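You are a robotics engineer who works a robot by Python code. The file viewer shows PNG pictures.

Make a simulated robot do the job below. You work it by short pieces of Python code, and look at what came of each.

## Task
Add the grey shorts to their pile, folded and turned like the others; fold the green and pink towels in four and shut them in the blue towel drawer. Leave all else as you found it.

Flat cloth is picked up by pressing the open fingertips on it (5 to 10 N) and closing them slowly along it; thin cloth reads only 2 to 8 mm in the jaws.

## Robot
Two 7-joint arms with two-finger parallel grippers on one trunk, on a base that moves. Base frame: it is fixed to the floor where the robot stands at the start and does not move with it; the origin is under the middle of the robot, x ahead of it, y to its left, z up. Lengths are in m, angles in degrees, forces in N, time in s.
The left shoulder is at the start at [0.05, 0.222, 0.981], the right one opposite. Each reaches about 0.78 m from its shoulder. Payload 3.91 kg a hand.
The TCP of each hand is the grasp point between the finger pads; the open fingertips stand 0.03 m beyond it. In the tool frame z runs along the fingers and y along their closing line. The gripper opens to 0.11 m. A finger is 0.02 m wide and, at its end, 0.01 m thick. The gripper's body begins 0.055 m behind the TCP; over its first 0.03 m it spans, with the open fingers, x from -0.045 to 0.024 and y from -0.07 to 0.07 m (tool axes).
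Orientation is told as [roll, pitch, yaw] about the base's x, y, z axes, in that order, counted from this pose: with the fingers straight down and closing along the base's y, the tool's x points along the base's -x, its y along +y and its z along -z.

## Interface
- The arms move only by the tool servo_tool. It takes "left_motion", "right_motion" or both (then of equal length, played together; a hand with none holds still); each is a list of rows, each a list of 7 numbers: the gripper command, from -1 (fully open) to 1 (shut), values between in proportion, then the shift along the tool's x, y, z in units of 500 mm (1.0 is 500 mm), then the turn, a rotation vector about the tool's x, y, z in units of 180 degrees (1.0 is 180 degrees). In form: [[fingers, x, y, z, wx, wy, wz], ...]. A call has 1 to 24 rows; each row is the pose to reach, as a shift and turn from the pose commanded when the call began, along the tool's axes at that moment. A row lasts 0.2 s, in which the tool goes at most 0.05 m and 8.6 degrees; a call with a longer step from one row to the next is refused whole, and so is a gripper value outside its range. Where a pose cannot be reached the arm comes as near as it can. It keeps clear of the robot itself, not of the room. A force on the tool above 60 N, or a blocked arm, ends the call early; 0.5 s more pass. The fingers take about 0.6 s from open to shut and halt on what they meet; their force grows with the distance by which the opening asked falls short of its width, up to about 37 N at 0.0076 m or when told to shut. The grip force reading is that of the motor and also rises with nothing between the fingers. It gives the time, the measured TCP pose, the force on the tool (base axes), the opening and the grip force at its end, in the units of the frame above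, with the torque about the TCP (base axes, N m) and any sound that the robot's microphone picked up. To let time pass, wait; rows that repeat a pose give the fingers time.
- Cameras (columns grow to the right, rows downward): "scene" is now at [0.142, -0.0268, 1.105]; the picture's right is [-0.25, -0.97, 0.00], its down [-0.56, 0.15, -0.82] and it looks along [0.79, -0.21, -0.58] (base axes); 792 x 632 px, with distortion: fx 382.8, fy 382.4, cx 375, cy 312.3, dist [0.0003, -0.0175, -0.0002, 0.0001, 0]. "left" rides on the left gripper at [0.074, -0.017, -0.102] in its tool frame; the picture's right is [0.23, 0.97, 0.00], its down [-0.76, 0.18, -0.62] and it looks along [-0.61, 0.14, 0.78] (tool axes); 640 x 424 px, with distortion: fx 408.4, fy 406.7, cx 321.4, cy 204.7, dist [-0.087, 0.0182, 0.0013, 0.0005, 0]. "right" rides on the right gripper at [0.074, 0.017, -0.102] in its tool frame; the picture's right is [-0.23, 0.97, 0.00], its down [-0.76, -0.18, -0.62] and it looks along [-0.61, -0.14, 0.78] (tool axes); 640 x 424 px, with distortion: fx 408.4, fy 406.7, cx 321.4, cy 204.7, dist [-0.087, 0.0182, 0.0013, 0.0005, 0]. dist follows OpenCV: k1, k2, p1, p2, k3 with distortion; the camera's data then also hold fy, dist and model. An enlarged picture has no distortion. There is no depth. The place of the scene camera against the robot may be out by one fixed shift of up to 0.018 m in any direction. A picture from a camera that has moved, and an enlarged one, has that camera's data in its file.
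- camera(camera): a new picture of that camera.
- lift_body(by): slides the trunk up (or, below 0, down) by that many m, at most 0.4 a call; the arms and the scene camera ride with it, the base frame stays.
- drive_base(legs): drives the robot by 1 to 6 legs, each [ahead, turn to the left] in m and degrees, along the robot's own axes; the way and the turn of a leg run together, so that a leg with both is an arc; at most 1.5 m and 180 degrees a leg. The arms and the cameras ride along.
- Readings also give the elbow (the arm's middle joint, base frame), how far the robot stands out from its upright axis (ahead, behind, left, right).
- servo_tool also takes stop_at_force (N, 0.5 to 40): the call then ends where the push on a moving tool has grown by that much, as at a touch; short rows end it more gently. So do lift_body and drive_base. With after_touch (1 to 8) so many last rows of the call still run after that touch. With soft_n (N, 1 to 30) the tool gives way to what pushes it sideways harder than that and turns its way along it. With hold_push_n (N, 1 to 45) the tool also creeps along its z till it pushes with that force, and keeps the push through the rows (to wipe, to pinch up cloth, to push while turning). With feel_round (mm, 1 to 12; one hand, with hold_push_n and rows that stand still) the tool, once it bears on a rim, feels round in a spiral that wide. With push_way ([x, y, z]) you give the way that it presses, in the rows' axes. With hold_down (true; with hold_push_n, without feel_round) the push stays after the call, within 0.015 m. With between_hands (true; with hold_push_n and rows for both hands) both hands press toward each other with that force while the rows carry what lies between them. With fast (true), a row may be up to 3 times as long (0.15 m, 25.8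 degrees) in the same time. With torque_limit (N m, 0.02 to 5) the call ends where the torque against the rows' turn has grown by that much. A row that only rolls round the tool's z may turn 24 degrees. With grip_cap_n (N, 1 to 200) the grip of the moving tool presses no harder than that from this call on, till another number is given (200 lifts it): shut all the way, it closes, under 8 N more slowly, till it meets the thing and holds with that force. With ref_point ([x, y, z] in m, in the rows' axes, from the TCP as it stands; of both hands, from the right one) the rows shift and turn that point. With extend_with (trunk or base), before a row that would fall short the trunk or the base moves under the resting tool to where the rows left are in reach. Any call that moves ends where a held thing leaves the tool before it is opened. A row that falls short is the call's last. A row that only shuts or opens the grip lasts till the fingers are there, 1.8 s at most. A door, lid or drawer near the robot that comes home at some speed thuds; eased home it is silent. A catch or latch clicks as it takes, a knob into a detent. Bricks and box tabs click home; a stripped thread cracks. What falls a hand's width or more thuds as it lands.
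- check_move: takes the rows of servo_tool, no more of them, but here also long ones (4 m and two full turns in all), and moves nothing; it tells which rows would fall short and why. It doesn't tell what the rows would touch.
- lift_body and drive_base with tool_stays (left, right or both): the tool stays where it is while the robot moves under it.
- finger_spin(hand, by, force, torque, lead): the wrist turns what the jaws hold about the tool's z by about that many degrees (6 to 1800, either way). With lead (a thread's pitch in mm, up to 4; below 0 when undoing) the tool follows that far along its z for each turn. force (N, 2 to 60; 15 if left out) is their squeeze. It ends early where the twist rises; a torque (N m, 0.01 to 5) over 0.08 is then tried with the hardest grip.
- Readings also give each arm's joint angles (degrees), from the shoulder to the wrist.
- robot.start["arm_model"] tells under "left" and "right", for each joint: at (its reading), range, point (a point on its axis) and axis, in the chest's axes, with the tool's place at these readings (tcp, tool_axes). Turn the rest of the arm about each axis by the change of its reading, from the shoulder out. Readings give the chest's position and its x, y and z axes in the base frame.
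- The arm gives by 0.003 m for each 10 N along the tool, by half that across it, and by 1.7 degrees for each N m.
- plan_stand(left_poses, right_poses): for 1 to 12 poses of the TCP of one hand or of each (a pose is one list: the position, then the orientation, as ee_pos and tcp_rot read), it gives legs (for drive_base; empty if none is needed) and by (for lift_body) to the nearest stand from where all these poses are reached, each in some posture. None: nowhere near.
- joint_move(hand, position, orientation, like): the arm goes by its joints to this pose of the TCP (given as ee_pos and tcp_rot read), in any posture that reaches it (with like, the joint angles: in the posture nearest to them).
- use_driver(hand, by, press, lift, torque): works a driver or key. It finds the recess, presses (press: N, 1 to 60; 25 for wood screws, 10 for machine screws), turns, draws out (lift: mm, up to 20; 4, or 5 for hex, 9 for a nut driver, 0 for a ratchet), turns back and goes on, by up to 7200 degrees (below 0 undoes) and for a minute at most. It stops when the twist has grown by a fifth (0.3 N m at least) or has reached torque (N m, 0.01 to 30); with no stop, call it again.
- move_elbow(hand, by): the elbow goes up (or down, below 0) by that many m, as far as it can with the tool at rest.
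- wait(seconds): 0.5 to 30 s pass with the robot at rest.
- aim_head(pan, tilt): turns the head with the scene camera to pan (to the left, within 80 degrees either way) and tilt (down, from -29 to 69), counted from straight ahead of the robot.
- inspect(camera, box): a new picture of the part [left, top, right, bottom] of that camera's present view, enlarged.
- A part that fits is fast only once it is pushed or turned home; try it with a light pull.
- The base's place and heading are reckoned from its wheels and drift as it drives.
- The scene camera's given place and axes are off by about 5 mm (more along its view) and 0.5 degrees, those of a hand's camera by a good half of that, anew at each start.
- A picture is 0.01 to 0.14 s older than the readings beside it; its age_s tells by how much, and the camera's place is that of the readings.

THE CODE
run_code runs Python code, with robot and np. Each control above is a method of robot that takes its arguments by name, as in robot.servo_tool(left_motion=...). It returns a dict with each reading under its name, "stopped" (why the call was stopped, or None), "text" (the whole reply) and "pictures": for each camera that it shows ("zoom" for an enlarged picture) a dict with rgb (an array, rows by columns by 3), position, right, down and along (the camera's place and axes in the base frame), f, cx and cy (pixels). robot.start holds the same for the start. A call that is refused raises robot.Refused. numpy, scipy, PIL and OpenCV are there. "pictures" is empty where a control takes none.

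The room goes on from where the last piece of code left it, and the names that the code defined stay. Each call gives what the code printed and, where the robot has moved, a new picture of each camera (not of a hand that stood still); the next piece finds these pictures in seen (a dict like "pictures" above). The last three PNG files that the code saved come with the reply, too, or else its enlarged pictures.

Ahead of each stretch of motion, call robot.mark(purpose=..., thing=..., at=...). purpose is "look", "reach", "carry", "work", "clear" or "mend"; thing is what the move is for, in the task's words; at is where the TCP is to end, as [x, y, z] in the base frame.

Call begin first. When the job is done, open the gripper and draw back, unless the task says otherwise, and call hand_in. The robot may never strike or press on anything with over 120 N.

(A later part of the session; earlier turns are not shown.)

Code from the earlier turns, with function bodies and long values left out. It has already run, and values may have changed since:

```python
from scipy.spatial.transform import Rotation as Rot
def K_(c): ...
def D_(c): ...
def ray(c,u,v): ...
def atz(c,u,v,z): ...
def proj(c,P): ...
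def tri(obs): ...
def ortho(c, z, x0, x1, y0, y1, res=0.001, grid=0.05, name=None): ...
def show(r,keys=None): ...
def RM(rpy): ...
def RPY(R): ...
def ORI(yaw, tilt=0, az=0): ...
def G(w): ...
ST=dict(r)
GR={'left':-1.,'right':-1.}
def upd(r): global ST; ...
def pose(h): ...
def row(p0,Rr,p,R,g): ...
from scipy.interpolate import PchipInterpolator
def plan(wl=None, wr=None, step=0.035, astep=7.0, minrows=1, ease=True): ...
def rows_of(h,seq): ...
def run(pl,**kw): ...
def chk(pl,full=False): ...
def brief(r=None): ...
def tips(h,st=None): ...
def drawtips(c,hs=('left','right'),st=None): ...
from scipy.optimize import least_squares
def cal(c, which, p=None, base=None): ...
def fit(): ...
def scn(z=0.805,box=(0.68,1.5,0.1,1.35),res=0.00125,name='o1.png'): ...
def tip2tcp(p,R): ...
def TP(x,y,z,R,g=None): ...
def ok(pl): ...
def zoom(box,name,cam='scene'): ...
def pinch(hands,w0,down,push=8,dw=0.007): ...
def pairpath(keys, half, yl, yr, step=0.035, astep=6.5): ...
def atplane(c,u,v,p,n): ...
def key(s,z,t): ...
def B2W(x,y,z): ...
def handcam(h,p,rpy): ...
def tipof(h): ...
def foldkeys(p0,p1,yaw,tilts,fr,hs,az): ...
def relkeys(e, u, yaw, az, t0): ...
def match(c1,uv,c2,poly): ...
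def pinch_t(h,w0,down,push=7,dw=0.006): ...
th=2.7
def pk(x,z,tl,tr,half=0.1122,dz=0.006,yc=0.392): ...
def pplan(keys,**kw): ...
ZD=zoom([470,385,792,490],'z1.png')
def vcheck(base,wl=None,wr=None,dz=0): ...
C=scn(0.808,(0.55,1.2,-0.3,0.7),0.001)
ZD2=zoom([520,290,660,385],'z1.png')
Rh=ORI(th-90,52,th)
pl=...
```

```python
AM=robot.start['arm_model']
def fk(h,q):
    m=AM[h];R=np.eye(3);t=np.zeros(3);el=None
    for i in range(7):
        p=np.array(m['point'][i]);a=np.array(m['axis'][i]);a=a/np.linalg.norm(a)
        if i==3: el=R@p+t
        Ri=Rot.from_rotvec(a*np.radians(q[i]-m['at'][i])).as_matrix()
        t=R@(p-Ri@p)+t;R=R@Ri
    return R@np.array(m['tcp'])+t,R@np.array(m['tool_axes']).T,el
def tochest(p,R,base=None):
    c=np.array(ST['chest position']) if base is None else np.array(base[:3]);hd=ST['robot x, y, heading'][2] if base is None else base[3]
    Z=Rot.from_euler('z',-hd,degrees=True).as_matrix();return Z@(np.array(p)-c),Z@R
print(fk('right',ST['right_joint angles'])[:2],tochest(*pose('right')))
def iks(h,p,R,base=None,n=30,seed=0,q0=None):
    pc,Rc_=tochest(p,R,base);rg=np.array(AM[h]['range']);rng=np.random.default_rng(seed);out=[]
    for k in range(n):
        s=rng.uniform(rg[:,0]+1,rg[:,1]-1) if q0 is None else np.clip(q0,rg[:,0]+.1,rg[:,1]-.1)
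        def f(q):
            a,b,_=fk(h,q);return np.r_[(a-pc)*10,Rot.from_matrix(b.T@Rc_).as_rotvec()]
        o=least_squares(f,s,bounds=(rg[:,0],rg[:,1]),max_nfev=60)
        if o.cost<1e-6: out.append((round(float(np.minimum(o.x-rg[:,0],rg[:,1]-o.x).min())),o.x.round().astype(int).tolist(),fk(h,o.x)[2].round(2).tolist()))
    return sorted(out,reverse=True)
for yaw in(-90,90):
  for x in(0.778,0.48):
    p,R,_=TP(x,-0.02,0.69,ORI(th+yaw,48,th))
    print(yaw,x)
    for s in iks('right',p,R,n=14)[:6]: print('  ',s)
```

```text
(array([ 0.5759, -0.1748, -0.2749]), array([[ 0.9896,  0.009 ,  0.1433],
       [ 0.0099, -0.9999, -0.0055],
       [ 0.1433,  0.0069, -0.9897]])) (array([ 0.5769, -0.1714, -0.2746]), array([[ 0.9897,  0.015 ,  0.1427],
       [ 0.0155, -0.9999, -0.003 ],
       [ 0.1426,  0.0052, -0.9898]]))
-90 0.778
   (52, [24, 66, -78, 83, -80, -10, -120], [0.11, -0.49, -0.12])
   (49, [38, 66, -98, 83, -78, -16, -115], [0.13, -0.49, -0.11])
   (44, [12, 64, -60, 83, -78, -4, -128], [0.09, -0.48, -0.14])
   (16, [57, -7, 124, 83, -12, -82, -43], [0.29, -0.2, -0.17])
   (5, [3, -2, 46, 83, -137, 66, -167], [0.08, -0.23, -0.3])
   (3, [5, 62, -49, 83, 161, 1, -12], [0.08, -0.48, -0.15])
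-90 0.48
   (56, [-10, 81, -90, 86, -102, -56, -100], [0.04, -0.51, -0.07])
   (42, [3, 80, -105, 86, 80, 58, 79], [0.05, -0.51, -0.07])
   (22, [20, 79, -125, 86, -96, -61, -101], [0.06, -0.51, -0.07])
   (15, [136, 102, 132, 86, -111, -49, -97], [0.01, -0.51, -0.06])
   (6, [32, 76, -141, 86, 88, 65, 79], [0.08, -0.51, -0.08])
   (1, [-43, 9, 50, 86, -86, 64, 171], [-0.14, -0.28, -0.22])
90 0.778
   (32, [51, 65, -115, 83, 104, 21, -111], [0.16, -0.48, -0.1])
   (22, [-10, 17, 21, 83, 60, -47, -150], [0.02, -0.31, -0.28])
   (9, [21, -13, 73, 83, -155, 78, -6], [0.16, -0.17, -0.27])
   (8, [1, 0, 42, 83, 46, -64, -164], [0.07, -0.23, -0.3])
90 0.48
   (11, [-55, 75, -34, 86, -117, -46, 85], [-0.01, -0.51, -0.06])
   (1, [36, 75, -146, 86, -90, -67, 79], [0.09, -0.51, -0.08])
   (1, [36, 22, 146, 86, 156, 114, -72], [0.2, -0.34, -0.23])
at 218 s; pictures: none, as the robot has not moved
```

```python
def ik1(h,p,R,q0,w=0.002):
    pc,Rc_=tochest(p,R);rg=np.array(AM[h]['range']);q0=np.array(q0,float)
    def f(q):
        a,b,_=fk(h,q);return np.r_[(a-pc)*10,Rot.from_matrix(b.T@Rc_).as_rotvec(),(q-q0)*w*0.0175]
    o=least_squares(f,np.clip(q0,rg[:,0]+.1,rg[:,1]-.1),bounds=(rg[:,0],rg[:,1]));return o.x
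def fkw(h,q):
    a,b,e=fk(h,q);Z=Rot.from_euler('z',ST['robot x, y, heading'][2],degrees=True).as_matrix();c=np.array(ST['chest position'])
    return Z@a+c,Z@b,Z@e+c
def jplan(h,qs,gs,last=None,vmax=0.044,amax=8.0):
    Q=np.array([ST[h+'_joint angles']]+[list(q) for q in qs],float);T=np.r_[0,np.cumsum(np.abs(np.diff(Q,axis=0)).max(1))]
    tt=np.linspace(0,T[-1],300);QQ=PchipInterpolator(T,Q)(tt);F=[fkw(h,q) for q in QQ];gg=np.interp(tt,T,[GR[h]]+list(gs))
    c=np.r_[0,np.cumsum([max(np.linalg.norm(a[0]-b[0])/vmax,np.degrees(Rot.from_matrix(a[1].T@b[1]).magnitude())/amax) for a,b in zip(F,F[1:])])]
    N=int(np.ceil(c[-1]))+2;v=np.minimum(1,np.minimum(np.arange(N)+1,N-np.arange(N))/2.0);s=np.cumsum(v)/v.sum()*c[-1]
    d0=pose(h)[0]-F[0][0];seq=[]
    for k,x in enumerate(s):
        i=int(np.argmin(abs(c-x)));seq.append((F[i][0]+d0*(1-x/c[-1]),F[i][1],float(gg[i])))
    if last is not None: seq[-1]=last
    return {h:seq}
Rh=ORI(th-90,56,th)
pre=TP(0.735,-0.022,0.718,Rh,G(0.04))
q2=ik1('right',pre[0],pre[1],[30,68,-88,85,-82,-22,-115]);print(q2)
m=TP(0.76,0.0,0.885,ORI(-135,24,0));q1=ik1('right',m[0],m[1],[55,62,-95,100,-85,40,-50]);print(q1,fkw('right',q1)[0])
pl=jplan('right',[q1,q2],[G(0.04),G(0.04)],last=pre)
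for p,R,g in pl['right']: print((p+0.03*R[:,2]).round(3),R[:,2].round(2))
chk(pl)
pull=[TP(0.782-d,-0.022-d*0.047,0.687,Rh,1) for d in (0,0.03,0.06,0.1,0.15,0.2,0.25,0.3,0.35)]
chk({'right':pl['right'][1::2]+pull})
```

```text
[  27.1751   73.4182  -91.6589   88.7502  -92.4275  -28.1639 -105.1325]
[  64.9829   86.6503  -85.4768  118.241  -110.6803   50.2112  -22.4751] [ 0.7478 -0.      0.9124]
[0.96  0.125 0.88 ] [ 0.14 -0.03 -0.99]
[0.93  0.099 0.875] [ 0.15  0.   -0.99]
[0.9   0.074 0.875] [ 0.19  0.02 -0.98]
[0.87  0.049 0.879] [ 0.24  0.02 -0.97]
[0.842 0.027 0.886] [ 0.29  0.01 -0.96]
[0.818 0.012 0.893] [ 0.34 -0.   -0.94]
[0.796 0.001 0.898] [ 0.37 -0.02 -0.93]
[ 0.78  -0.003  0.899] [ 0.4  -0.02 -0.92]
[ 0.767 -0.002  0.893] [ 0.41 -0.02 -0.91]
[0.759 0.005 0.88 ] [ 0.4   0.01 -0.91]
[0.753 0.014 0.865] [ 0.41  0.05 -0.91]
[0.749 0.025 0.851] [ 0.42  0.09 -0.9 ]
[0.747 0.036 0.837] [ 0.45  0.15 -0.88]
[0.747 0.045 0.823] [ 0.49  0.19 -0.85]
[0.749 0.051 0.809] [ 0.55  0.24 -0.8 ]
[0.752 0.05  0.792] [ 0.62  0.25 -0.74]
[0.753 0.038 0.773] [ 0.69  0.23 -0.68]
[0.749 0.017 0.75 ] [ 0.76  0.17 -0.62]
[ 0.741 -0.008  0.729] [ 0.81  0.09 -0.58]
[ 0.735 -0.022  0.718] [ 0.83  0.04 -0.56]
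20 rows; every row is in reach
19 rows; every row is in reach
at 218 s; pictures: scene
```

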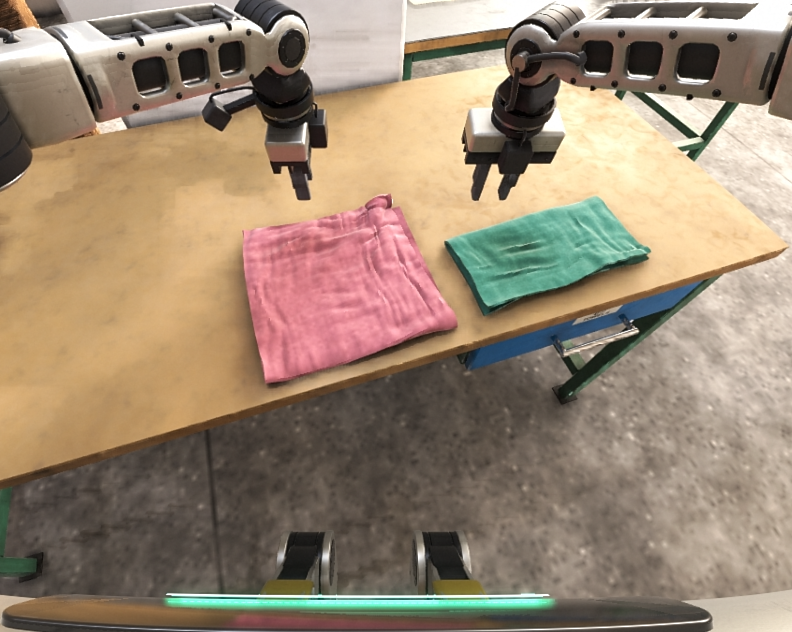

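```python
pre=TP(0.728,-0.022,0.722,Rh,G(0.04))
q2=ik1('right',pre[0],pre[1],[30,68,-88,85,-82,-22,-115])
m=TP(0.725,0.0,0.885,ORI(-135,24,0));q1=ik1('right',m[0],m[1],[55,62,-95,100,-85,40,-50])
pl=jplan('right',[q1,q2],[G(0.04),G(0.04)],last=pre)
def handpts(p,R,w):
    P=[[a,s*(w/2+0.016),z] for a in(-.01,.01) for s in(-1,1) for z in(0.03,-0.01,-0.055)]+[[a,b,z] for a in(-.045,.024) for b in(-.07,.07) for z in(-.055,-.11)]
    return p+np.array(P)@R.T
def tableclear(seq,w=0.04):
    d=9
    for p,R,g in seq:
        P=handpts(p,R,w);ex=0.7925-0.047*P[:,1]
        dx=np.maximum(ex-P[:,0],0);dz=np.maximum(np.maximum(P[:,2]-0.80,0.765-P[:,2]),0);d=min(d,np.hypot(dx,dz).min())
    return d
print('clearance',tableclear(pl['right']))
if ok(pl) and tableclear(pl['right'])>0.025:
    r=run(pl);brief()
```

```text
clearance 0.03443918752337055
20 rows; every row is in reach
left [1.0604, 0.4044, 0.9146] [7.7, 0.3, -104.3] F [0.0, 0.6, 0.3] open 0.0287 0.1 elb [0.86, 0.633, 1.152] q [83.1, 13.8, -95.5, 54.2, 83.2, -74.8, -47.3]
right [0.7029, -0.0232, 0.739] [56.1, -0.2, -87.3] F [1.3, 0.1, 3.7] open 0.0386 0.1 elb [0.394, -0.047, 1.09] q [5.2, 73.9, -65.7, 90.3, -98.8, -23.6, -104.5]
t 223.7 base [0.4575, 0.4545, -15.3] chest [0.4591, 0.4568, 1.1892] stopped None
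at 224 s; pictures: scene, right
```

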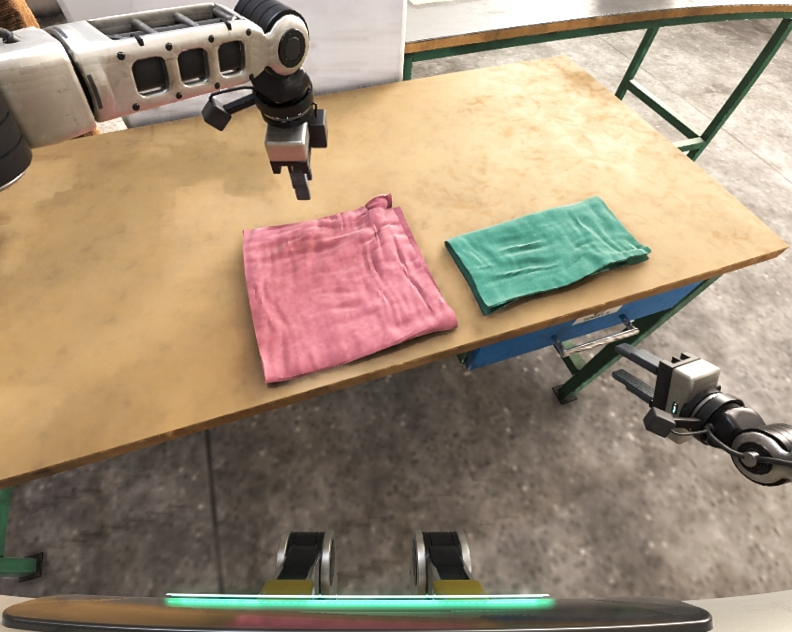

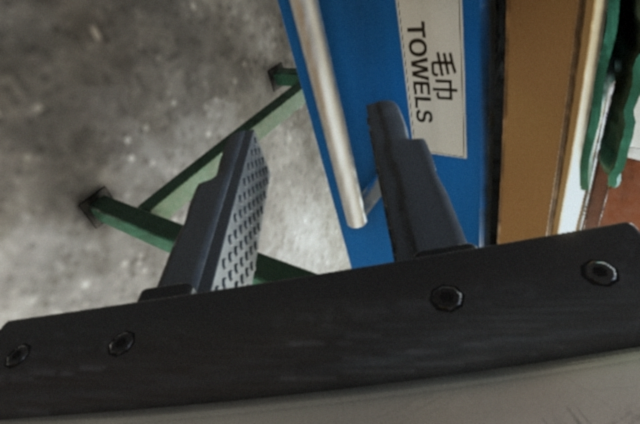

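```python
Rc=cal(seen['right'],'right')
print('right end',tri([(ZD2,664,277),(Rc,358,224)]))
bar=[(234,409),(664,277)]
for uv in[(305,5),(322,75),(340,150)]: print(match(Rc,uv,ZD2,bar))
print('label lower right',tri([(ZD2,538,171),(Rc,466,158)]),tri([(ZD2,538,171),(Rc,420,152)]))
```

```text
right end (array([ 0.7743, -0.107 ,  0.6986]), [0.00029124948305289433, 0.0002912494830528066])
(array([0.7697, 0.0146, 0.6967]), np.float64(4.267554550456553e-05))
(array([ 0.7708, -0.0161,  0.6971]), np.float64(3.75733890438933e-05))
(array([ 0.7724, -0.0561,  0.6976]), np.float64(3.138301415425702e-05))
label lower right (array([ 0.7963, -0.0575,  0.7498]), [0.008249804667754114, 0.008249804667754126]) (array([ 0.8083, -0.0725,  0.7232]), [0.001544673546559005, 0.0015446735465590165])
at 224 s; pictures: none, as the robot has not moved
```

```python
th=2.5;at3=np.array([np.cos(np.radians(th)),np.sin(np.radians(th)),0]);Rh=ORI(th-90,56,th)
robot.mark(purpose="reach", thing="blue towel drawer (handle)", at=[0.757,-0.022,0.706])
pl=plan(None,[TP(0.782,-0.022,0.6895,Rh,G(0.034))],step=0.018)
r=run(pl)
r=upd(robot.servo_tool(right_motion=[[1,0,0,0,0,0,0],[1,0,0,0,0,0,0]]));GR['right']=1.
print(r['right_opening'],r['right_finger_force'],r['right_wrist_force'],r['right_ee_pos'])
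H0=pose('right')[0].copy()
robot.mark(purpose="work", thing="pull the blue towel drawer open", at=list(H0-0.3*at3))
p,R=pose('right')
pl={'right':[(p-at3*d,R,1.) for d in(0.003,0.008,0.016,0.027,0.04,0.055,0.07,0.085,0.10,0.115,0.125)]}
r=run(pl,soft_n=8);print(r['text'])
```

```text
0.0117 36.7 [0.4, -0.9, 4.0] [0.7578, -0.0227, 0.7064]
time: 228.6
left_ee_pos: [1.061, 0.4039, 0.9139]
left_tcp_rot: [7.6, 0.3, -104.3]
left_wrist_force: [-0.1, 0.1, 0.8]
left_wrist_torque: [-0.03, 0.04, -0.02]
left_opening: 0.0287
left_finger_force: 0.1
left_joint angles: [83.1, 13.8, -95.5, 54.2, 83.2, -74.8, -47.3]
left_elbow: [0.86, 0.633, 1.152]
right_ee_pos: [0.6412, -0.0281, 0.7064]
right_tcp_rot: [56.4, -0.3, -87.7]
right_wrist_force: [16.7, -2.2, 3.2]
right_wrist_torque: [0.13, 0.62, 0.05]
right_opening: 0.0117
right_finger_force: 37.5
right_joint angles: [-1.1, 72.7, -69.5, 84.3, -105.7, -35.0, -98.2]
right_elbow: [0.383, -0.041, 1.083]
right joints allow a turn about the tool's z of: [270.0, -70.0]
trunk travel left (down, up): [-0.431, 0.051]
robot x, y, heading: [0.4575, 0.4545, -15.3]
stands out: [0.64, 0.29, 0.34, 0.56]
chest position: [0.46, 0.4562, 1.1892]
chest axes: [[0.9661, -0.2581, -0.0012], [0.2581, 0.9661, 0.0004], [0.001, -0.0007, 1.0]]
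head pan, tilt: [0.1, 58.0]
at 229 s; pictures: scene, right
```

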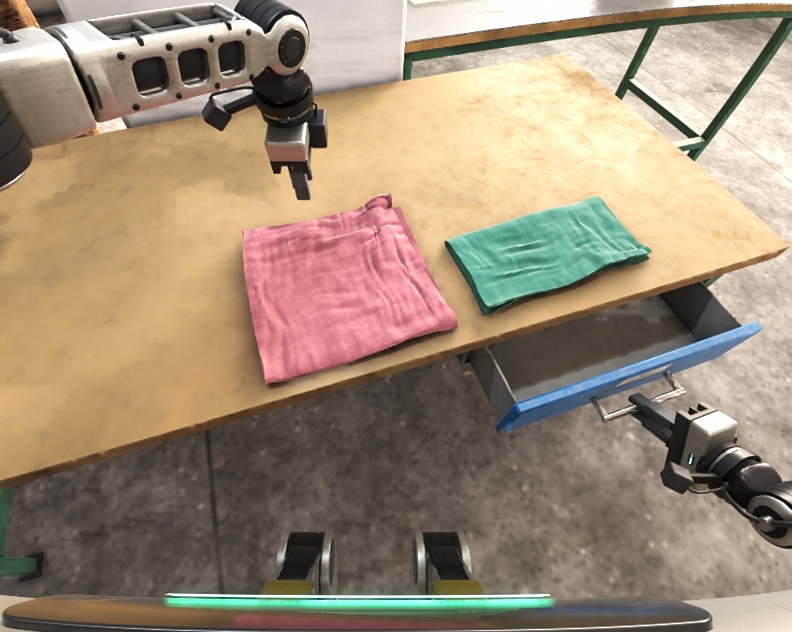

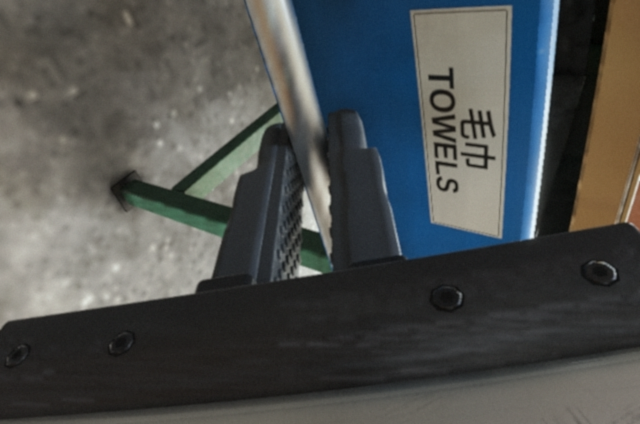

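```python
p,R=pose('right');left=0.34-(H0-p)@at3
pl={'right':[(p-at3*d,R,1.) for d in np.linspace(0,left,15)[1:]]}
if ok(pl):
    r=run(pl,soft_n=8,stop_at_force=14);brief();print('out by',(H0-pose('right')[0])@at3)
```

```text
14 rows; every row is in reach
left [1.0609, 0.404, 0.9139] [7.6, 0.3, -104.3] F [-0.2, 0.1, 0.9] open 0.0287 0.0 elb [0.86, 0.633, 1.152] q [83.1, 13.8, -95.5, 54.2, 83.2, -74.8, -47.3]
right [0.4187, -0.0387, 0.7064] [57.0, -0.2, -87.5] F [16.4, -2.0, 2.9] open 0.0117 37.4 elb [0.338, -0.028, 1.087] q [-24.1, 72.1, -79.6, 68.9, -109.7, -71.8, -91.2]
t 238.0 base [0.4575, 0.4545, -15.3] chest [0.4599, 0.4562, 1.1891] stopped None
out by 0.3394751621362534
at 238 s; pictures: scene, right
```

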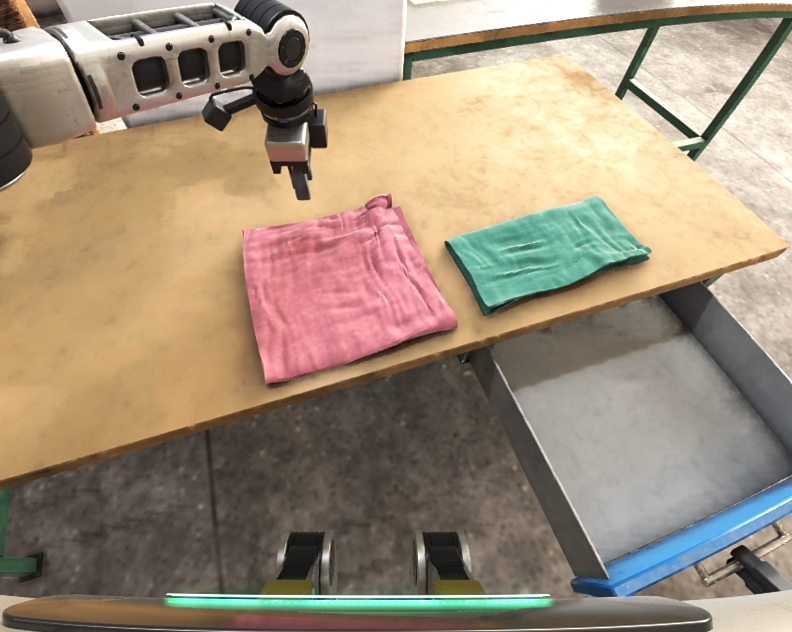

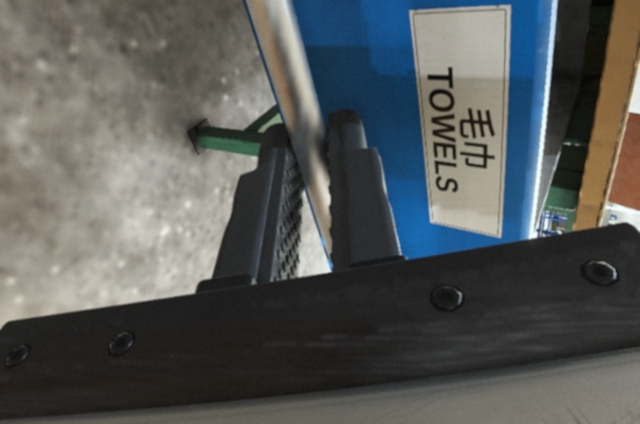

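```python
p,R=pose('right');left=0.405-(H0-p)@at3
pl={'right':[(p-at3*d,R,1.) for d in np.linspace(0,left,9)[1:]]}
if ok(pl):
    r=run(pl,soft_n=8,stop_at_force=12);brief();print('out by',(H0-pose('right')[0])@at3)
C=scn(0.755,(0.35,1.0,-0.35,0.3),0.001)
```

```text
8 rows; every row is in reach
left [1.0614, 0.4042, 0.9136] [7.6, 0.3, -104.3] F [-0.1, 0.8, 0.2] open 0.0287 0.1 elb [0.86, 0.634, 1.152] q [83.1, 13.8, -95.5, 54.2, 83.2, -74.8, -47.3]
right [0.3579, -0.0416, 0.7064] [57.3, -0.1, -87.4] F [26.0, -1.7, 0.8] open 0.0117 37.0 elb [0.319, -0.01, 1.068] q [-29.6, 66.3, -81.4, 56.8, -110.0, -81.5, -87.3]
t 241.0 base [0.4577, 0.4545, -15.2] chest [0.4605, 0.4561, 1.1892] stopped None
out by 0.40034379023178984
at 241 s; pictures: scene, right, o1.png
```

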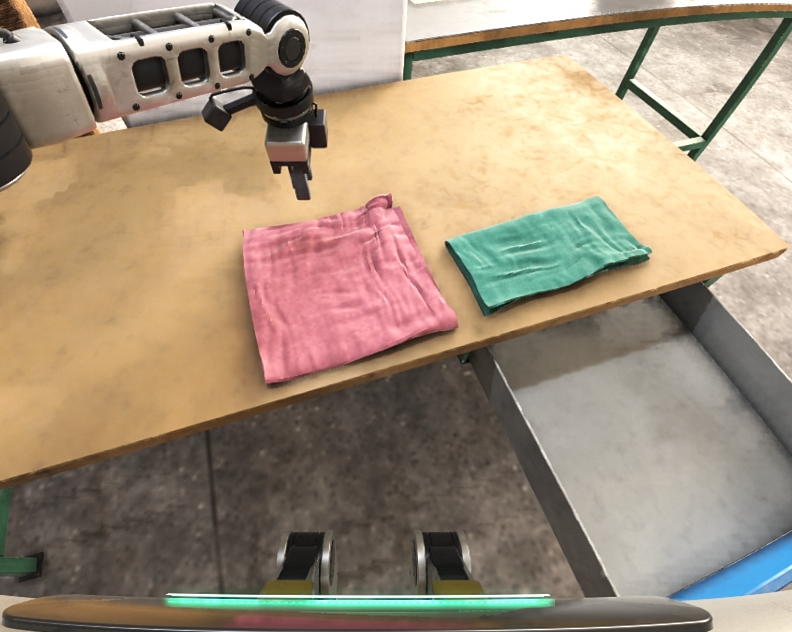

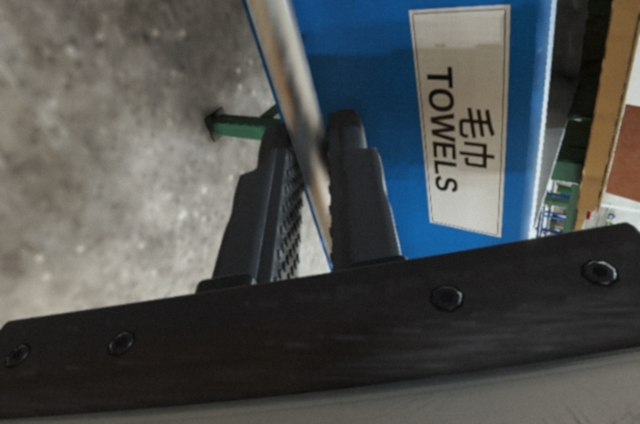

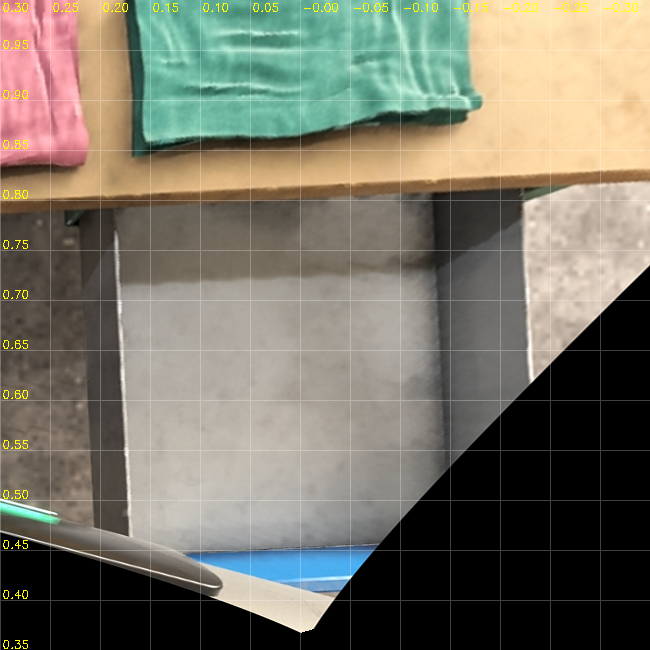

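```python
robot.mark(purpose="clear", thing="blue towel drawer (handle)", at=[0.33,-0.043,0.73])
p,R=pose('right');HOPEN=p.copy()
pl={'right':[(p+at3*0.002,R,1.),(p+at3*0.002,R,G(0.036)),(p-R[:,2]*0.012,R,G(0.036)),(p-R[:,2]*0.032,R,G(0.036))]}
if ok(pl): r=run(pl);brief()
Rg=ORI(-176.5)
pre=TP(0.912,0.04,0.828,Rg,G(0.056))
w1=TP(0.40,-0.04,0.83,ORI(th-95,48,th));q1=ik1('right',w1[0],w1[1],[-30,85,-85,85,-105,-62,-92])
w2=TP(0.66,0.0,0.865,ORI(-115,35,th));q2=ik1('right',w2[0],w2[1],[25,90,-80,115,-100,10,-60])
w3=TP(0.89,0.035,0.885,ORI(-168,5,0));q3=ik1('right',w3[0],w3[1],[78,50,-92,90,-92,75,10])
q4=ik1('right',pre[0],pre[1],q3)
print(q1,q2,q3,q4)
pl=jplan('right',[q1,q2,q3,q4],[G(0.04),G(0.05),G(0.056),G(0.056)],last=pre)
for p,R,g in pl['right']: print((p+0.03*R[:,2]).round(3),R[:,2].round(2))
print(tableclear(pl['right'],0.056));chk(pl)
```

```text
4 rows; every row is in reach
left [1.0603, 0.4042, 0.9143] [7.7, 0.3, -104.3] F [-0.3, 1.5, -0.9] open 0.0287 0.0 elb [0.86, 0.633, 1.152] q [83.0, 13.8, -95.5, 54.2, 83.2, -74.8, -47.3]
right [0.3174, -0.0421, 0.7279] [56.3, 0.2, -87.0] F [1.2, -1.0, 2.6] open 0.0357 0.0 elb [0.309, -0.008, 1.076] q [-34.7, 66.8, -82.6, 54.9, -109.0, -87.0, -86.7]
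t 242.5 base [0.4575, 0.4545, -15.3] chest [0.4591, 0.4567, 1.1891] stopped None
[ -31.0693  101.1534  -90.632    99.8322 -103.7751  -78.8991  -93.1185] [  49.2868  107.8594  -93.3705  129.028  -131.2119   16.5651  -33.6487] [ 81.0013  48.8077 -92.3316  80.679  -95.9445  75.3097   5.4001] [ 75.8922  37.621  -93.3833  63.1445 -94.7236  74.3014   7.7073]
[ 0.35  -0.049  0.73 ] [ 0.83  0.04 -0.56]
[ 0.365 -0.059  0.764] [ 0.81  0.04 -0.58]
[ 0.382 -0.062  0.8  ] [ 0.79  0.03 -0.62]
[ 0.399 -0.047  0.829] [ 0.75  0.03 -0.66]
[ 0.422 -0.013  0.827] [ 0.73  0.07 -0.68]
[0.452 0.014 0.822] [ 0.72  0.14 -0.68]
[0.487 0.038 0.82 ] [ 0.71  0.21 -0.67]
[0.524 0.058 0.821] [ 0.69  0.28 -0.67]
[0.559 0.069 0.825] [ 0.66  0.32 -0.68]
[0.599 0.066 0.833] [ 0.63  0.3  -0.72]
[0.632 0.046 0.845] [ 0.61  0.21 -0.77]
[0.653 0.02  0.857] [ 0.59  0.1  -0.8 ]
[ 0.663 -0.006  0.867] [ 0.57  0.   -0.82]
[ 0.676 -0.026  0.868] [ 0.53 -0.06 -0.85]
[ 0.693 -0.039  0.865] [ 0.48 -0.1  -0.87]
[ 0.712 -0.045  0.862] [ 0.43 -0.12 -0.89]
[ 0.737 -0.046  0.86 ] [ 0.37 -0.12 -0.92]
[ 0.766 -0.04   0.861] [ 0.3  -0.1  -0.95]
[ 0.799 -0.024  0.867] [ 0.23 -0.07 -0.97]
[ 0.831 -0.004  0.875] [ 0.16 -0.04 -0.99]
[0.863 0.019 0.883] [ 0.11 -0.01 -0.99]
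[0.897 0.037 0.883] [ 0.08  0.   -1.  ]
[0.912 0.041 0.849] [ 0.03  0.   -1.  ]
[0.912 0.04  0.828] [ 0.  0. -1.]
0.027999999999999914
24 rows; right hand would fall short: row 19, 20, 21, 22, 23, 24 (row 19: joint 7 at its end (1 is at the shoulder); short by 0.02 m and 4.0 degrees; another posture of the arm reaches the last pose; with extend_with the robot looks for a place from which the rows are in reach)
at 242 s; pictures: scene, right
```

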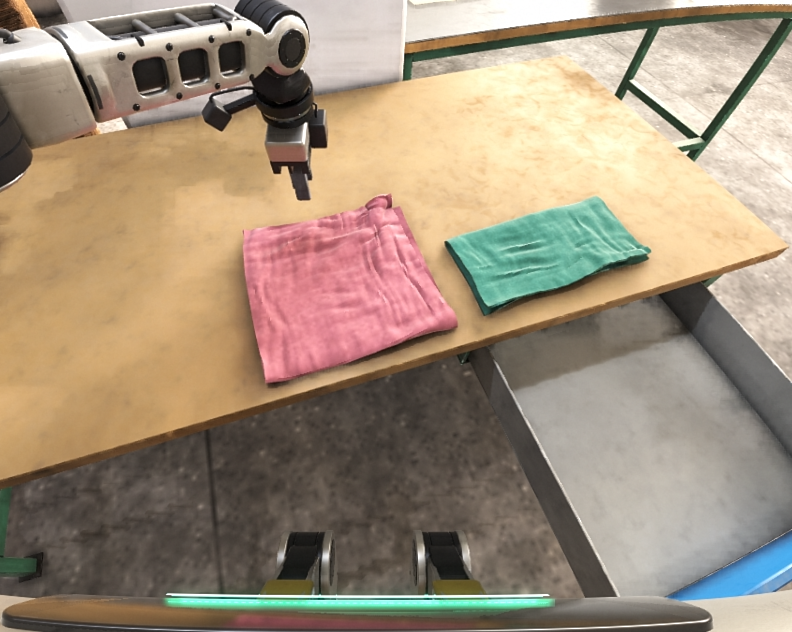

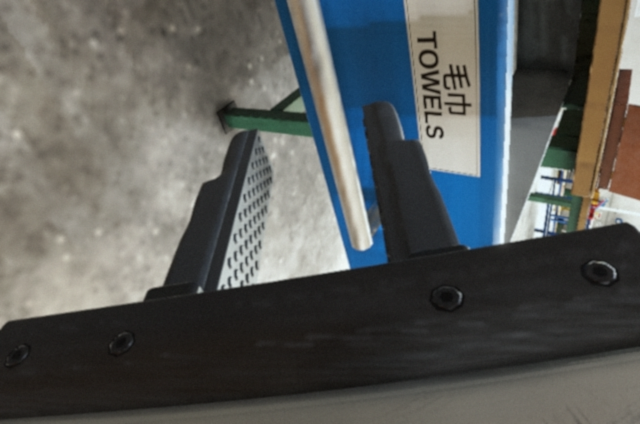

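```python
good=[]
for j5 in(-100,-115,-135,-150):
  for j3 in(-70,-90):
    q1=ik1('right',*TP(0.43,-0.04,0.84,ORI(th-95,42,th))[:2],[-25,85,j3,90,-105,-55,-92])
    q2=np.array([20,95,j3,118,j5,0,-60+(-100-j5)])
    pl=jplan('right',[q1,q2,q3,q4],[G(0.04),G(0.05),G(0.056),G(0.056)],last=pre)
    T_=np.array([p+0.03*R[:,2] for p,R,g in pl['right']])
    N=len(T_);idx=np.unique(np.linspace(0,N-1,min(N,24)).round().astype(int))
    t=robot.check_move(right_motion=rows_of('right',[pl['right'][i] for i in idx]))['text']
    print(j5,j3,N,round(tableclear(pl['right'],0.056),3),'minz',T_[4:-2,2].min().round(3),'y',T_[:,1].min().round(3),T_[:,1].max().round(3),t[:90])
    if 'every row' in t: good.append((j5,j3,pl))
```

```text
-100 -70 24 0.028 minz 0.797 y -0.071 0.047 right hand would fall short: row 23, 24 (row 23: joint 1, 2 at its end (1 is at the should
-100 -90 22 0.001 minz 0.748 y -0.066 0.081 right hand would fall short: row 13, 21, 22 (row 13: joint 1 at its end (1 is at the shoul
-115 -70 24 0.028 minz 0.8 y -0.074 0.04 right hand would fall short: row 23, 24 (row 23: joint 1, 2 at its end (1 is at the should
-115 -90 22 0.0 minz 0.744 y -0.07 0.073 right hand would fall short: row 13, 14, 21, 22 (row 13: joint 1 at its end (1 is at the s
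-135 -70 24 0.028 minz 0.804 y -0.078 0.054 right hand would fall short: row 20, 21, 22, 23, 24 (row 20: joint 7 at its end (1 is at t
-135 -90 23 0.002 minz 0.744 y -0.072 0.077 right hand would fall short: row 14, 15, 19, 20, 21, 22, 23 (row 14: joint 1 at its end (1
-150 -70 25 0.028 minz 0.806 y -0.076 0.07 right hand would fall short: row 21, 22, 23, 24 (row 21: joint 1, 7 at its end (1 is at th
-150 -90 24 0.006 minz 0.745 y -0.071 0.089 right hand would fall short: row 15, 16, 21, 22, 23, 24 (row 15: joint 1 at its end (1 is
at 242 s; pictures: scene
```

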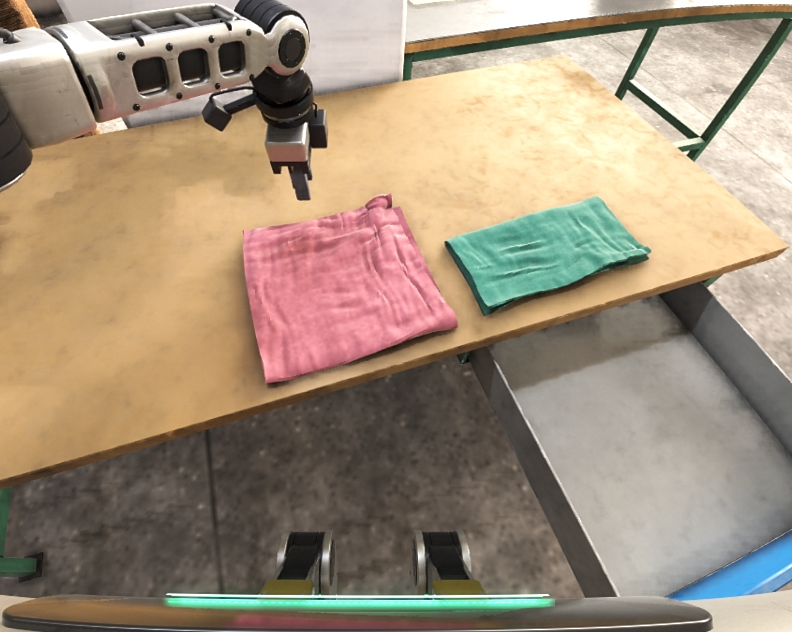

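```python
up=TP(0.41,-0.04,0.86,ORI(th-95,42,th),G(0.056))
qa=ik1('right',up[0],up[1],[-33,85,-85,85,-105,-70,-90]);print(qa)
w3=TP(0.905,0.04,0.885,Rg);q3=ik1('right',w3[0],w3[1],[80,45,-92,80,-92,75,10]);print(q3)
for qs in (qa,ik1('right',up[0],up[1],[-55,85,-60,85,-105,-70,-90])):
    seq=[(*fkw('right',qs+(q3-qs)*s)[:2],0) for s in np.linspace(0,1,13)]
    print(qs.round(),[ (p+0.03*R[:,2]).round(2).tolist() for p,R,g in seq],tableclear(seq,0.056))
pl=plan(None,[TP(0.35,-0.042,0.79,ORI(th-91,52,th),G(0.045)),up]);chk(pl)
```

```text
[ -33.4218  111.4312  -89.5483  109.3299 -102.7019  -74.4045  -92.8425]
[ 82.1618  41.7447 -93.3256  70.6239 -92.7251  80.0219  10.4872]
[ -33.  111.  -90.  109. -103.  -74.  -93.] [[0.41, -0.04, 0.86], [0.42, -0.04, 0.81], [0.44, -0.04, 0.76], [0.47, -0.03, 0.72], [0.51, -0.03, 0.68], [0.56, -0.02, 0.66], [0.61, -0.01, 0.64], [0.67, -0.0, 0.65], [0.73, 0.01, 0.67], [0.79, 0.02, 0.7], [0.84, 0.02, 0.75], [0.88, 0.03, 0.81], [0.9, 0.04, 0.88]] 0.0
[-55. 112. -76. 109. -97. -83. -94.] [[0.41, -0.04, 0.86], [0.41, -0.05, 0.82], [0.42, -0.05, 0.77], [0.44, -0.04, 0.72], [0.48, -0.03, 0.68], [0.53, -0.02, 0.65], [0.58, -0.01, 0.64], [0.65, 0.01, 0.63], [0.71, 0.02, 0.65], [0.77, 0.03, 0.68], [0.83, 0.03, 0.74], [0.87, 0.04, 0.8], [0.9, 0.04, 0.88]] 0.0
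7 rows; every row is in reach
at 242 s; pictures: scene
```

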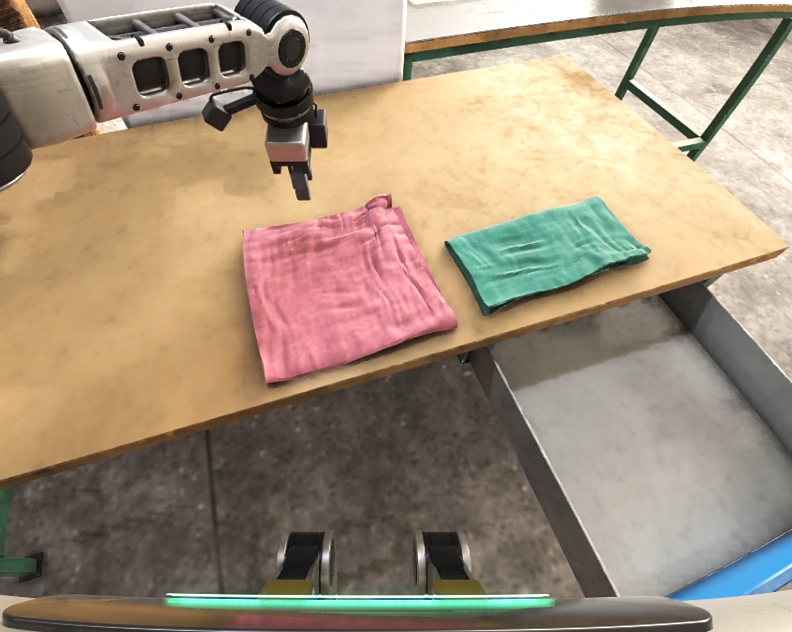

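```python
good=[]
def tryplan(pl,h='right'):
    N=len(pl[h]);idx=np.unique(np.linspace(0,N-1,min(N,24)).round().astype(int))
    return robot.check_move(**{k+'_motion':rows_of(k,[s[i] for i in idx]) for k,s in pl.items()})['text']
def lowest(seq,x0=0.40,x1=0.79):
    P=np.vstack([handpts(p,R,0.056) for p,R,g in seq]);P=P[(P[:,0]>x0-0.01)&(P[:,0]<x1)];return P[:,2].min()
for tA,tB,tC in[(68,66,45),(62,55,35)]:
  for az in(th,-15,18):
    for yB in(-0.03,-0.10):
        w=[TP(0.36,-0.045,0.80,ORI(th-92,tA,th),G(0.045)),TP(0.56,yB,0.82,ORI(-110,tB,(az+th)/2),G(0.056)),TP(0.75,(yB+0.03)/2,0.86,ORI(-145,tC,az)),TP(0.89,0.035,0.868,ORI(-172,8,az)),pre]
        pl=plan(None,w,step=0.044,astep=8);t=tryplan(pl)
        print(tA,az,yB,len(pl['right']),round(tableclear(pl['right'],0.056),3),round(lowest(pl['right']),3),t[:100])
        if 'every row' in t: good.append(pl)
```

```text
68 2.5 -0.03 22 0.028 0.769 every row is in reach
68 2.5 -0.1 22 0.028 0.769 right hand would fall short: row 20, 21, 22 (row 20: joint 1, 7 at its end (1 is at the shoulder); s
68 -15 -0.03 22 0.028 0.769 every row is in reach
68 -15 -0.1 22 0.028 0.769 every row is in reach
68 18 -0.03 23 0.028 0.769 right hand would fall short: row 22, 23 (row 22: joint 1, 2 at its end (1 is at the shoulder); short
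68 18 -0.1 23 0.028 0.769 right hand would fall short: row 19, 20, 21, 22, 23 (row 19: joint 2, 5 at its end (1 is at the shou
62 2.5 -0.03 21 0.028 0.772 right hand would fall short: row 19, 20, 21 (row 19: joint 1, 7 at its end (1 is at the shoulder); s
62 2.5 -0.1 21 0.028 0.772 every row is in reach
62 -15 -0.03 21 0.028 0.772 every row is in reach
62 -15 -0.1 21 0.028 0.772 every row is in reach
62 18 -0.03 21 0.028 0.773 right hand would fall short: row 17, 18, 19, 20, 21 (row 17: joint 2 at its end (1 is at the shoulde
62 18 -0.1 21 0.028 0.772 right hand would fall short: row 17, 18, 19, 20, 21 (row 17: joint 2, 5 at its end (1 is at the shou
at 242 s; pictures: scene
```

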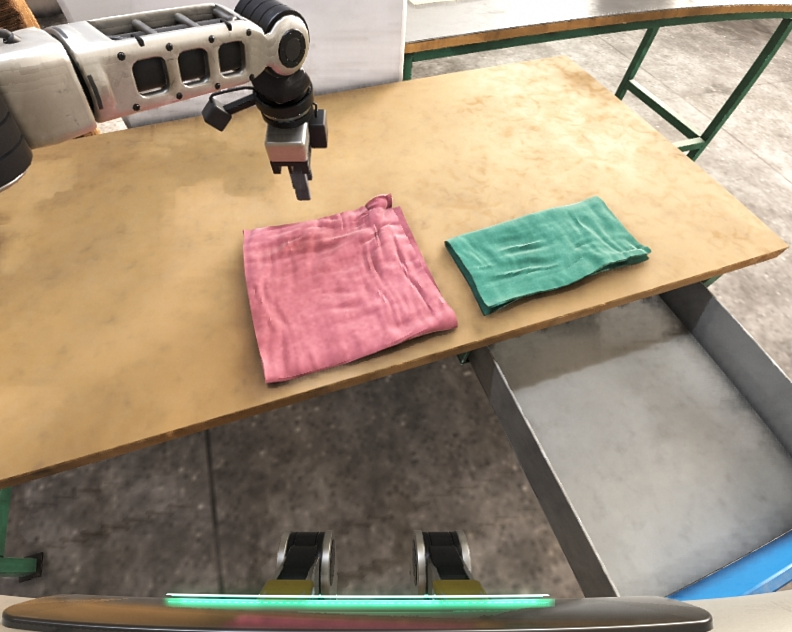

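```python
w=[TP(0.355,-0.045,0.805,ORI(th-92,65,th),G(0.045)),TP(0.56,-0.06,0.828,ORI(-110,60,-7),G(0.056)),TP(0.75,-0.015,0.862,ORI(-145,40,-15)),TP(0.89,0.035,0.868,ORI(-172,8,-15)),pre]
pl=plan(None,w,step=0.044,astep=8);print(lowest(pl['right']),tableclear(pl['right'],0.056))
robot.mark(purpose="reach", thing="green towel (middle, for the second fold)", at=[0.912,0.04,0.858])
if ok(pl):
    r=run(pl);brief()
```

```text
0.7799197743456396 0.027999999999999914
22 rows; every row is in reach
left [1.0603, 0.4042, 0.9145] [7.7, 0.3, -104.3] F [1.2, 1.7, 0.2] open 0.0287 0.1 elb [0.86, 0.633, 1.152] q [83.0, 13.8, -95.5, 54.2, 83.2, -74.7, -47.3]
right [0.9125, 0.0387, 0.8584] [0.1, 0.0, -176.6] F [-1.5, 0.5, -0.8] open 0.0558 0.0 elb [0.633, 0.006, 1.113] q [71.4, 38.1, -84.8, 63.3, 79.7, -77.8, -172.8]
t 249.0 base [0.4575, 0.4545, -15.3] chest [0.4591, 0.4568, 1.1895] stopped None
at 249 s; pictures: scene, right
```

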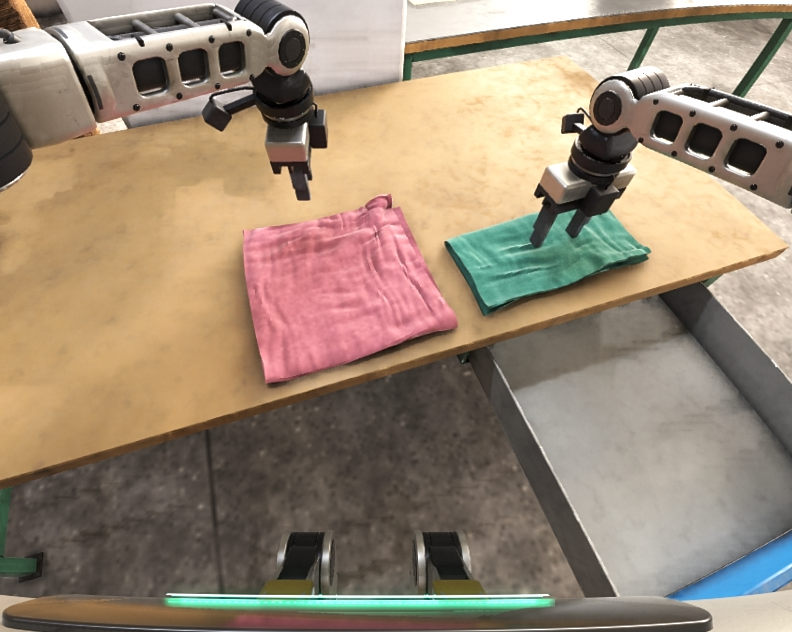

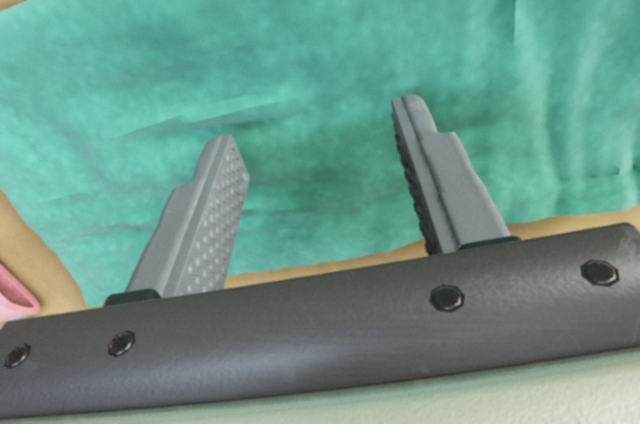

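```python
robot.mark(purpose="reach", thing="green towel (pinch the second fold line)", at=[0.912,0.04,0.836])
def pinch2(targets,w0,push=8,dw=0.007):
    # targets: hand -> (tcp, R) just above the cloth
    a={}
    for h,(p1,R1) in targets.items():
        p,R=pose(h);rv=Rot.from_matrix(R.T@R1).as_rotvec()
        a[h+'_motion']=[row(p,R,p+(p1-p)*f,R@Rot.from_rotvec(rv*min(1,f*1.25)).as_matrix(),G(w0)) for f in(0.45,0.8,1,1,1,1)]
    r=upd(robot.servo_tool(**a,hold_push_n=push))
    for h in targets: print('pressed',h,tipof(h),r[h+'_wrist_force'])
    ws=list(np.linspace(w0,0.018,max(2,int(round((w0-0.018)/dw))+1))[1:])+[0,0]
    r=upd(robot.servo_tool(**{h+'_motion':[[G(w),0,0,0,0,0,0] for w in ws] for h in targets},hold_push_n=push))
    for h in targets: GR[h]=1.
    brief();return r
r=pinch2({'right':TP(0.912,0.04,0.81,ORI(-178))[:2]},0.056)
```

```text
pressed right [0.9121 0.04   0.8066] [-1.6, -2.1, 7.3]
left [1.06, 0.4045, 0.9149] [7.7, 0.3, -104.3] F [0.5, 2.2, -0.1] open 0.0287 0.1 elb [0.86, 0.633, 1.152] q [83.0, 13.8, -95.5, 54.2, 83.2, -74.7, -47.3]
right [0.9127, 0.0395, 0.8363] [-0.1, 0.4, -177.9] F [-1.9, -1.4, 8.8] open 0.0088 28.3 elb [0.634, 0.012, 1.101] q [68.9, 36.8, -84.4, 60.8, 78.7, -75.2, -172.5]
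t 252.7 base [0.4575, 0.4545, -15.3] chest [0.4586, 0.4571, 1.1895] stopped None
at 253 s; pictures: scene, right
```

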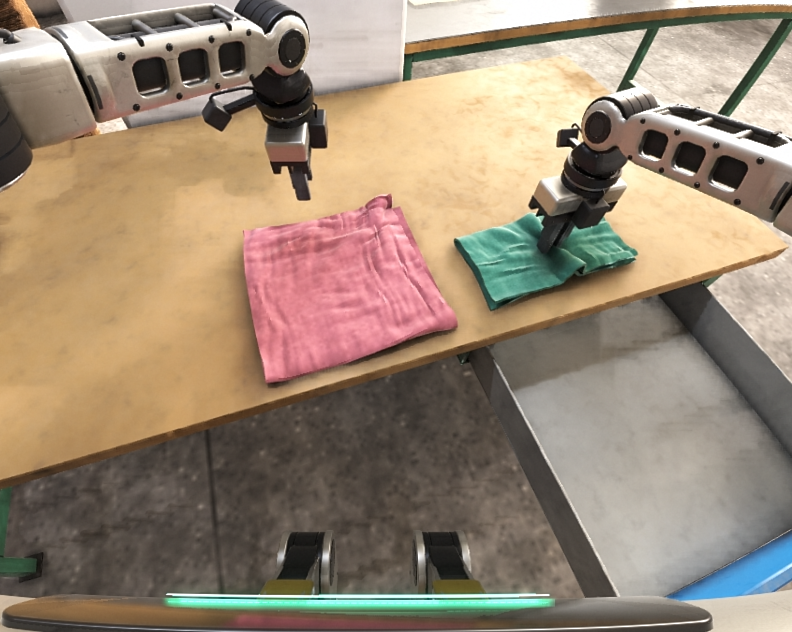

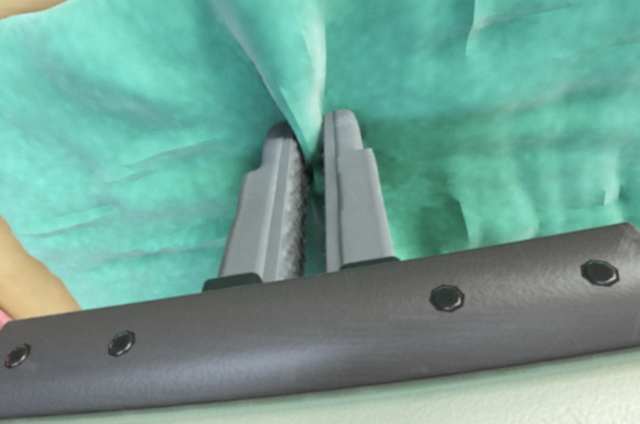

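```python
robot.mark(purpose="work", thing="fold the green towel in four by lifting its middle", at=[0.9,0.03,1.0])
pl=plan(None,[TP(0.912,0.04,0.90,ORI(-178),1),TP(0.90,0.03,0.975,ORI(-184),1)],step=0.02)
if ok(pl):
    r=run(pl);brief();Z1=zoom([470,110,700,310],'z1.png')
```

```text
10 rows; every row is in reach
left [1.0604, 0.4043, 0.9147] [7.7, 0.3, -104.3] F [0.2, 1.2, -0.3] open 0.0287 0.1 elb [0.86, 0.633, 1.152] q [83.1, 13.8, -95.4, 54.3, 83.2, -74.8, -47.3]
right [0.8994, 0.0306, 1.0021] [0.1, -0.3, 176.1] F [-1.1, -0.3, -0.4] open 0.0085 27.0 elb [0.617, -0.018, 1.171] q [84.5, 44.7, -80.2, 73.9, 84.6, -95.0, -162.5]
t 255.3 base [0.4575, 0.4545, -15.3] chest [0.4591, 0.4567, 1.1887] stopped None
at 256 s; pictures: scene, right, z1.png
```

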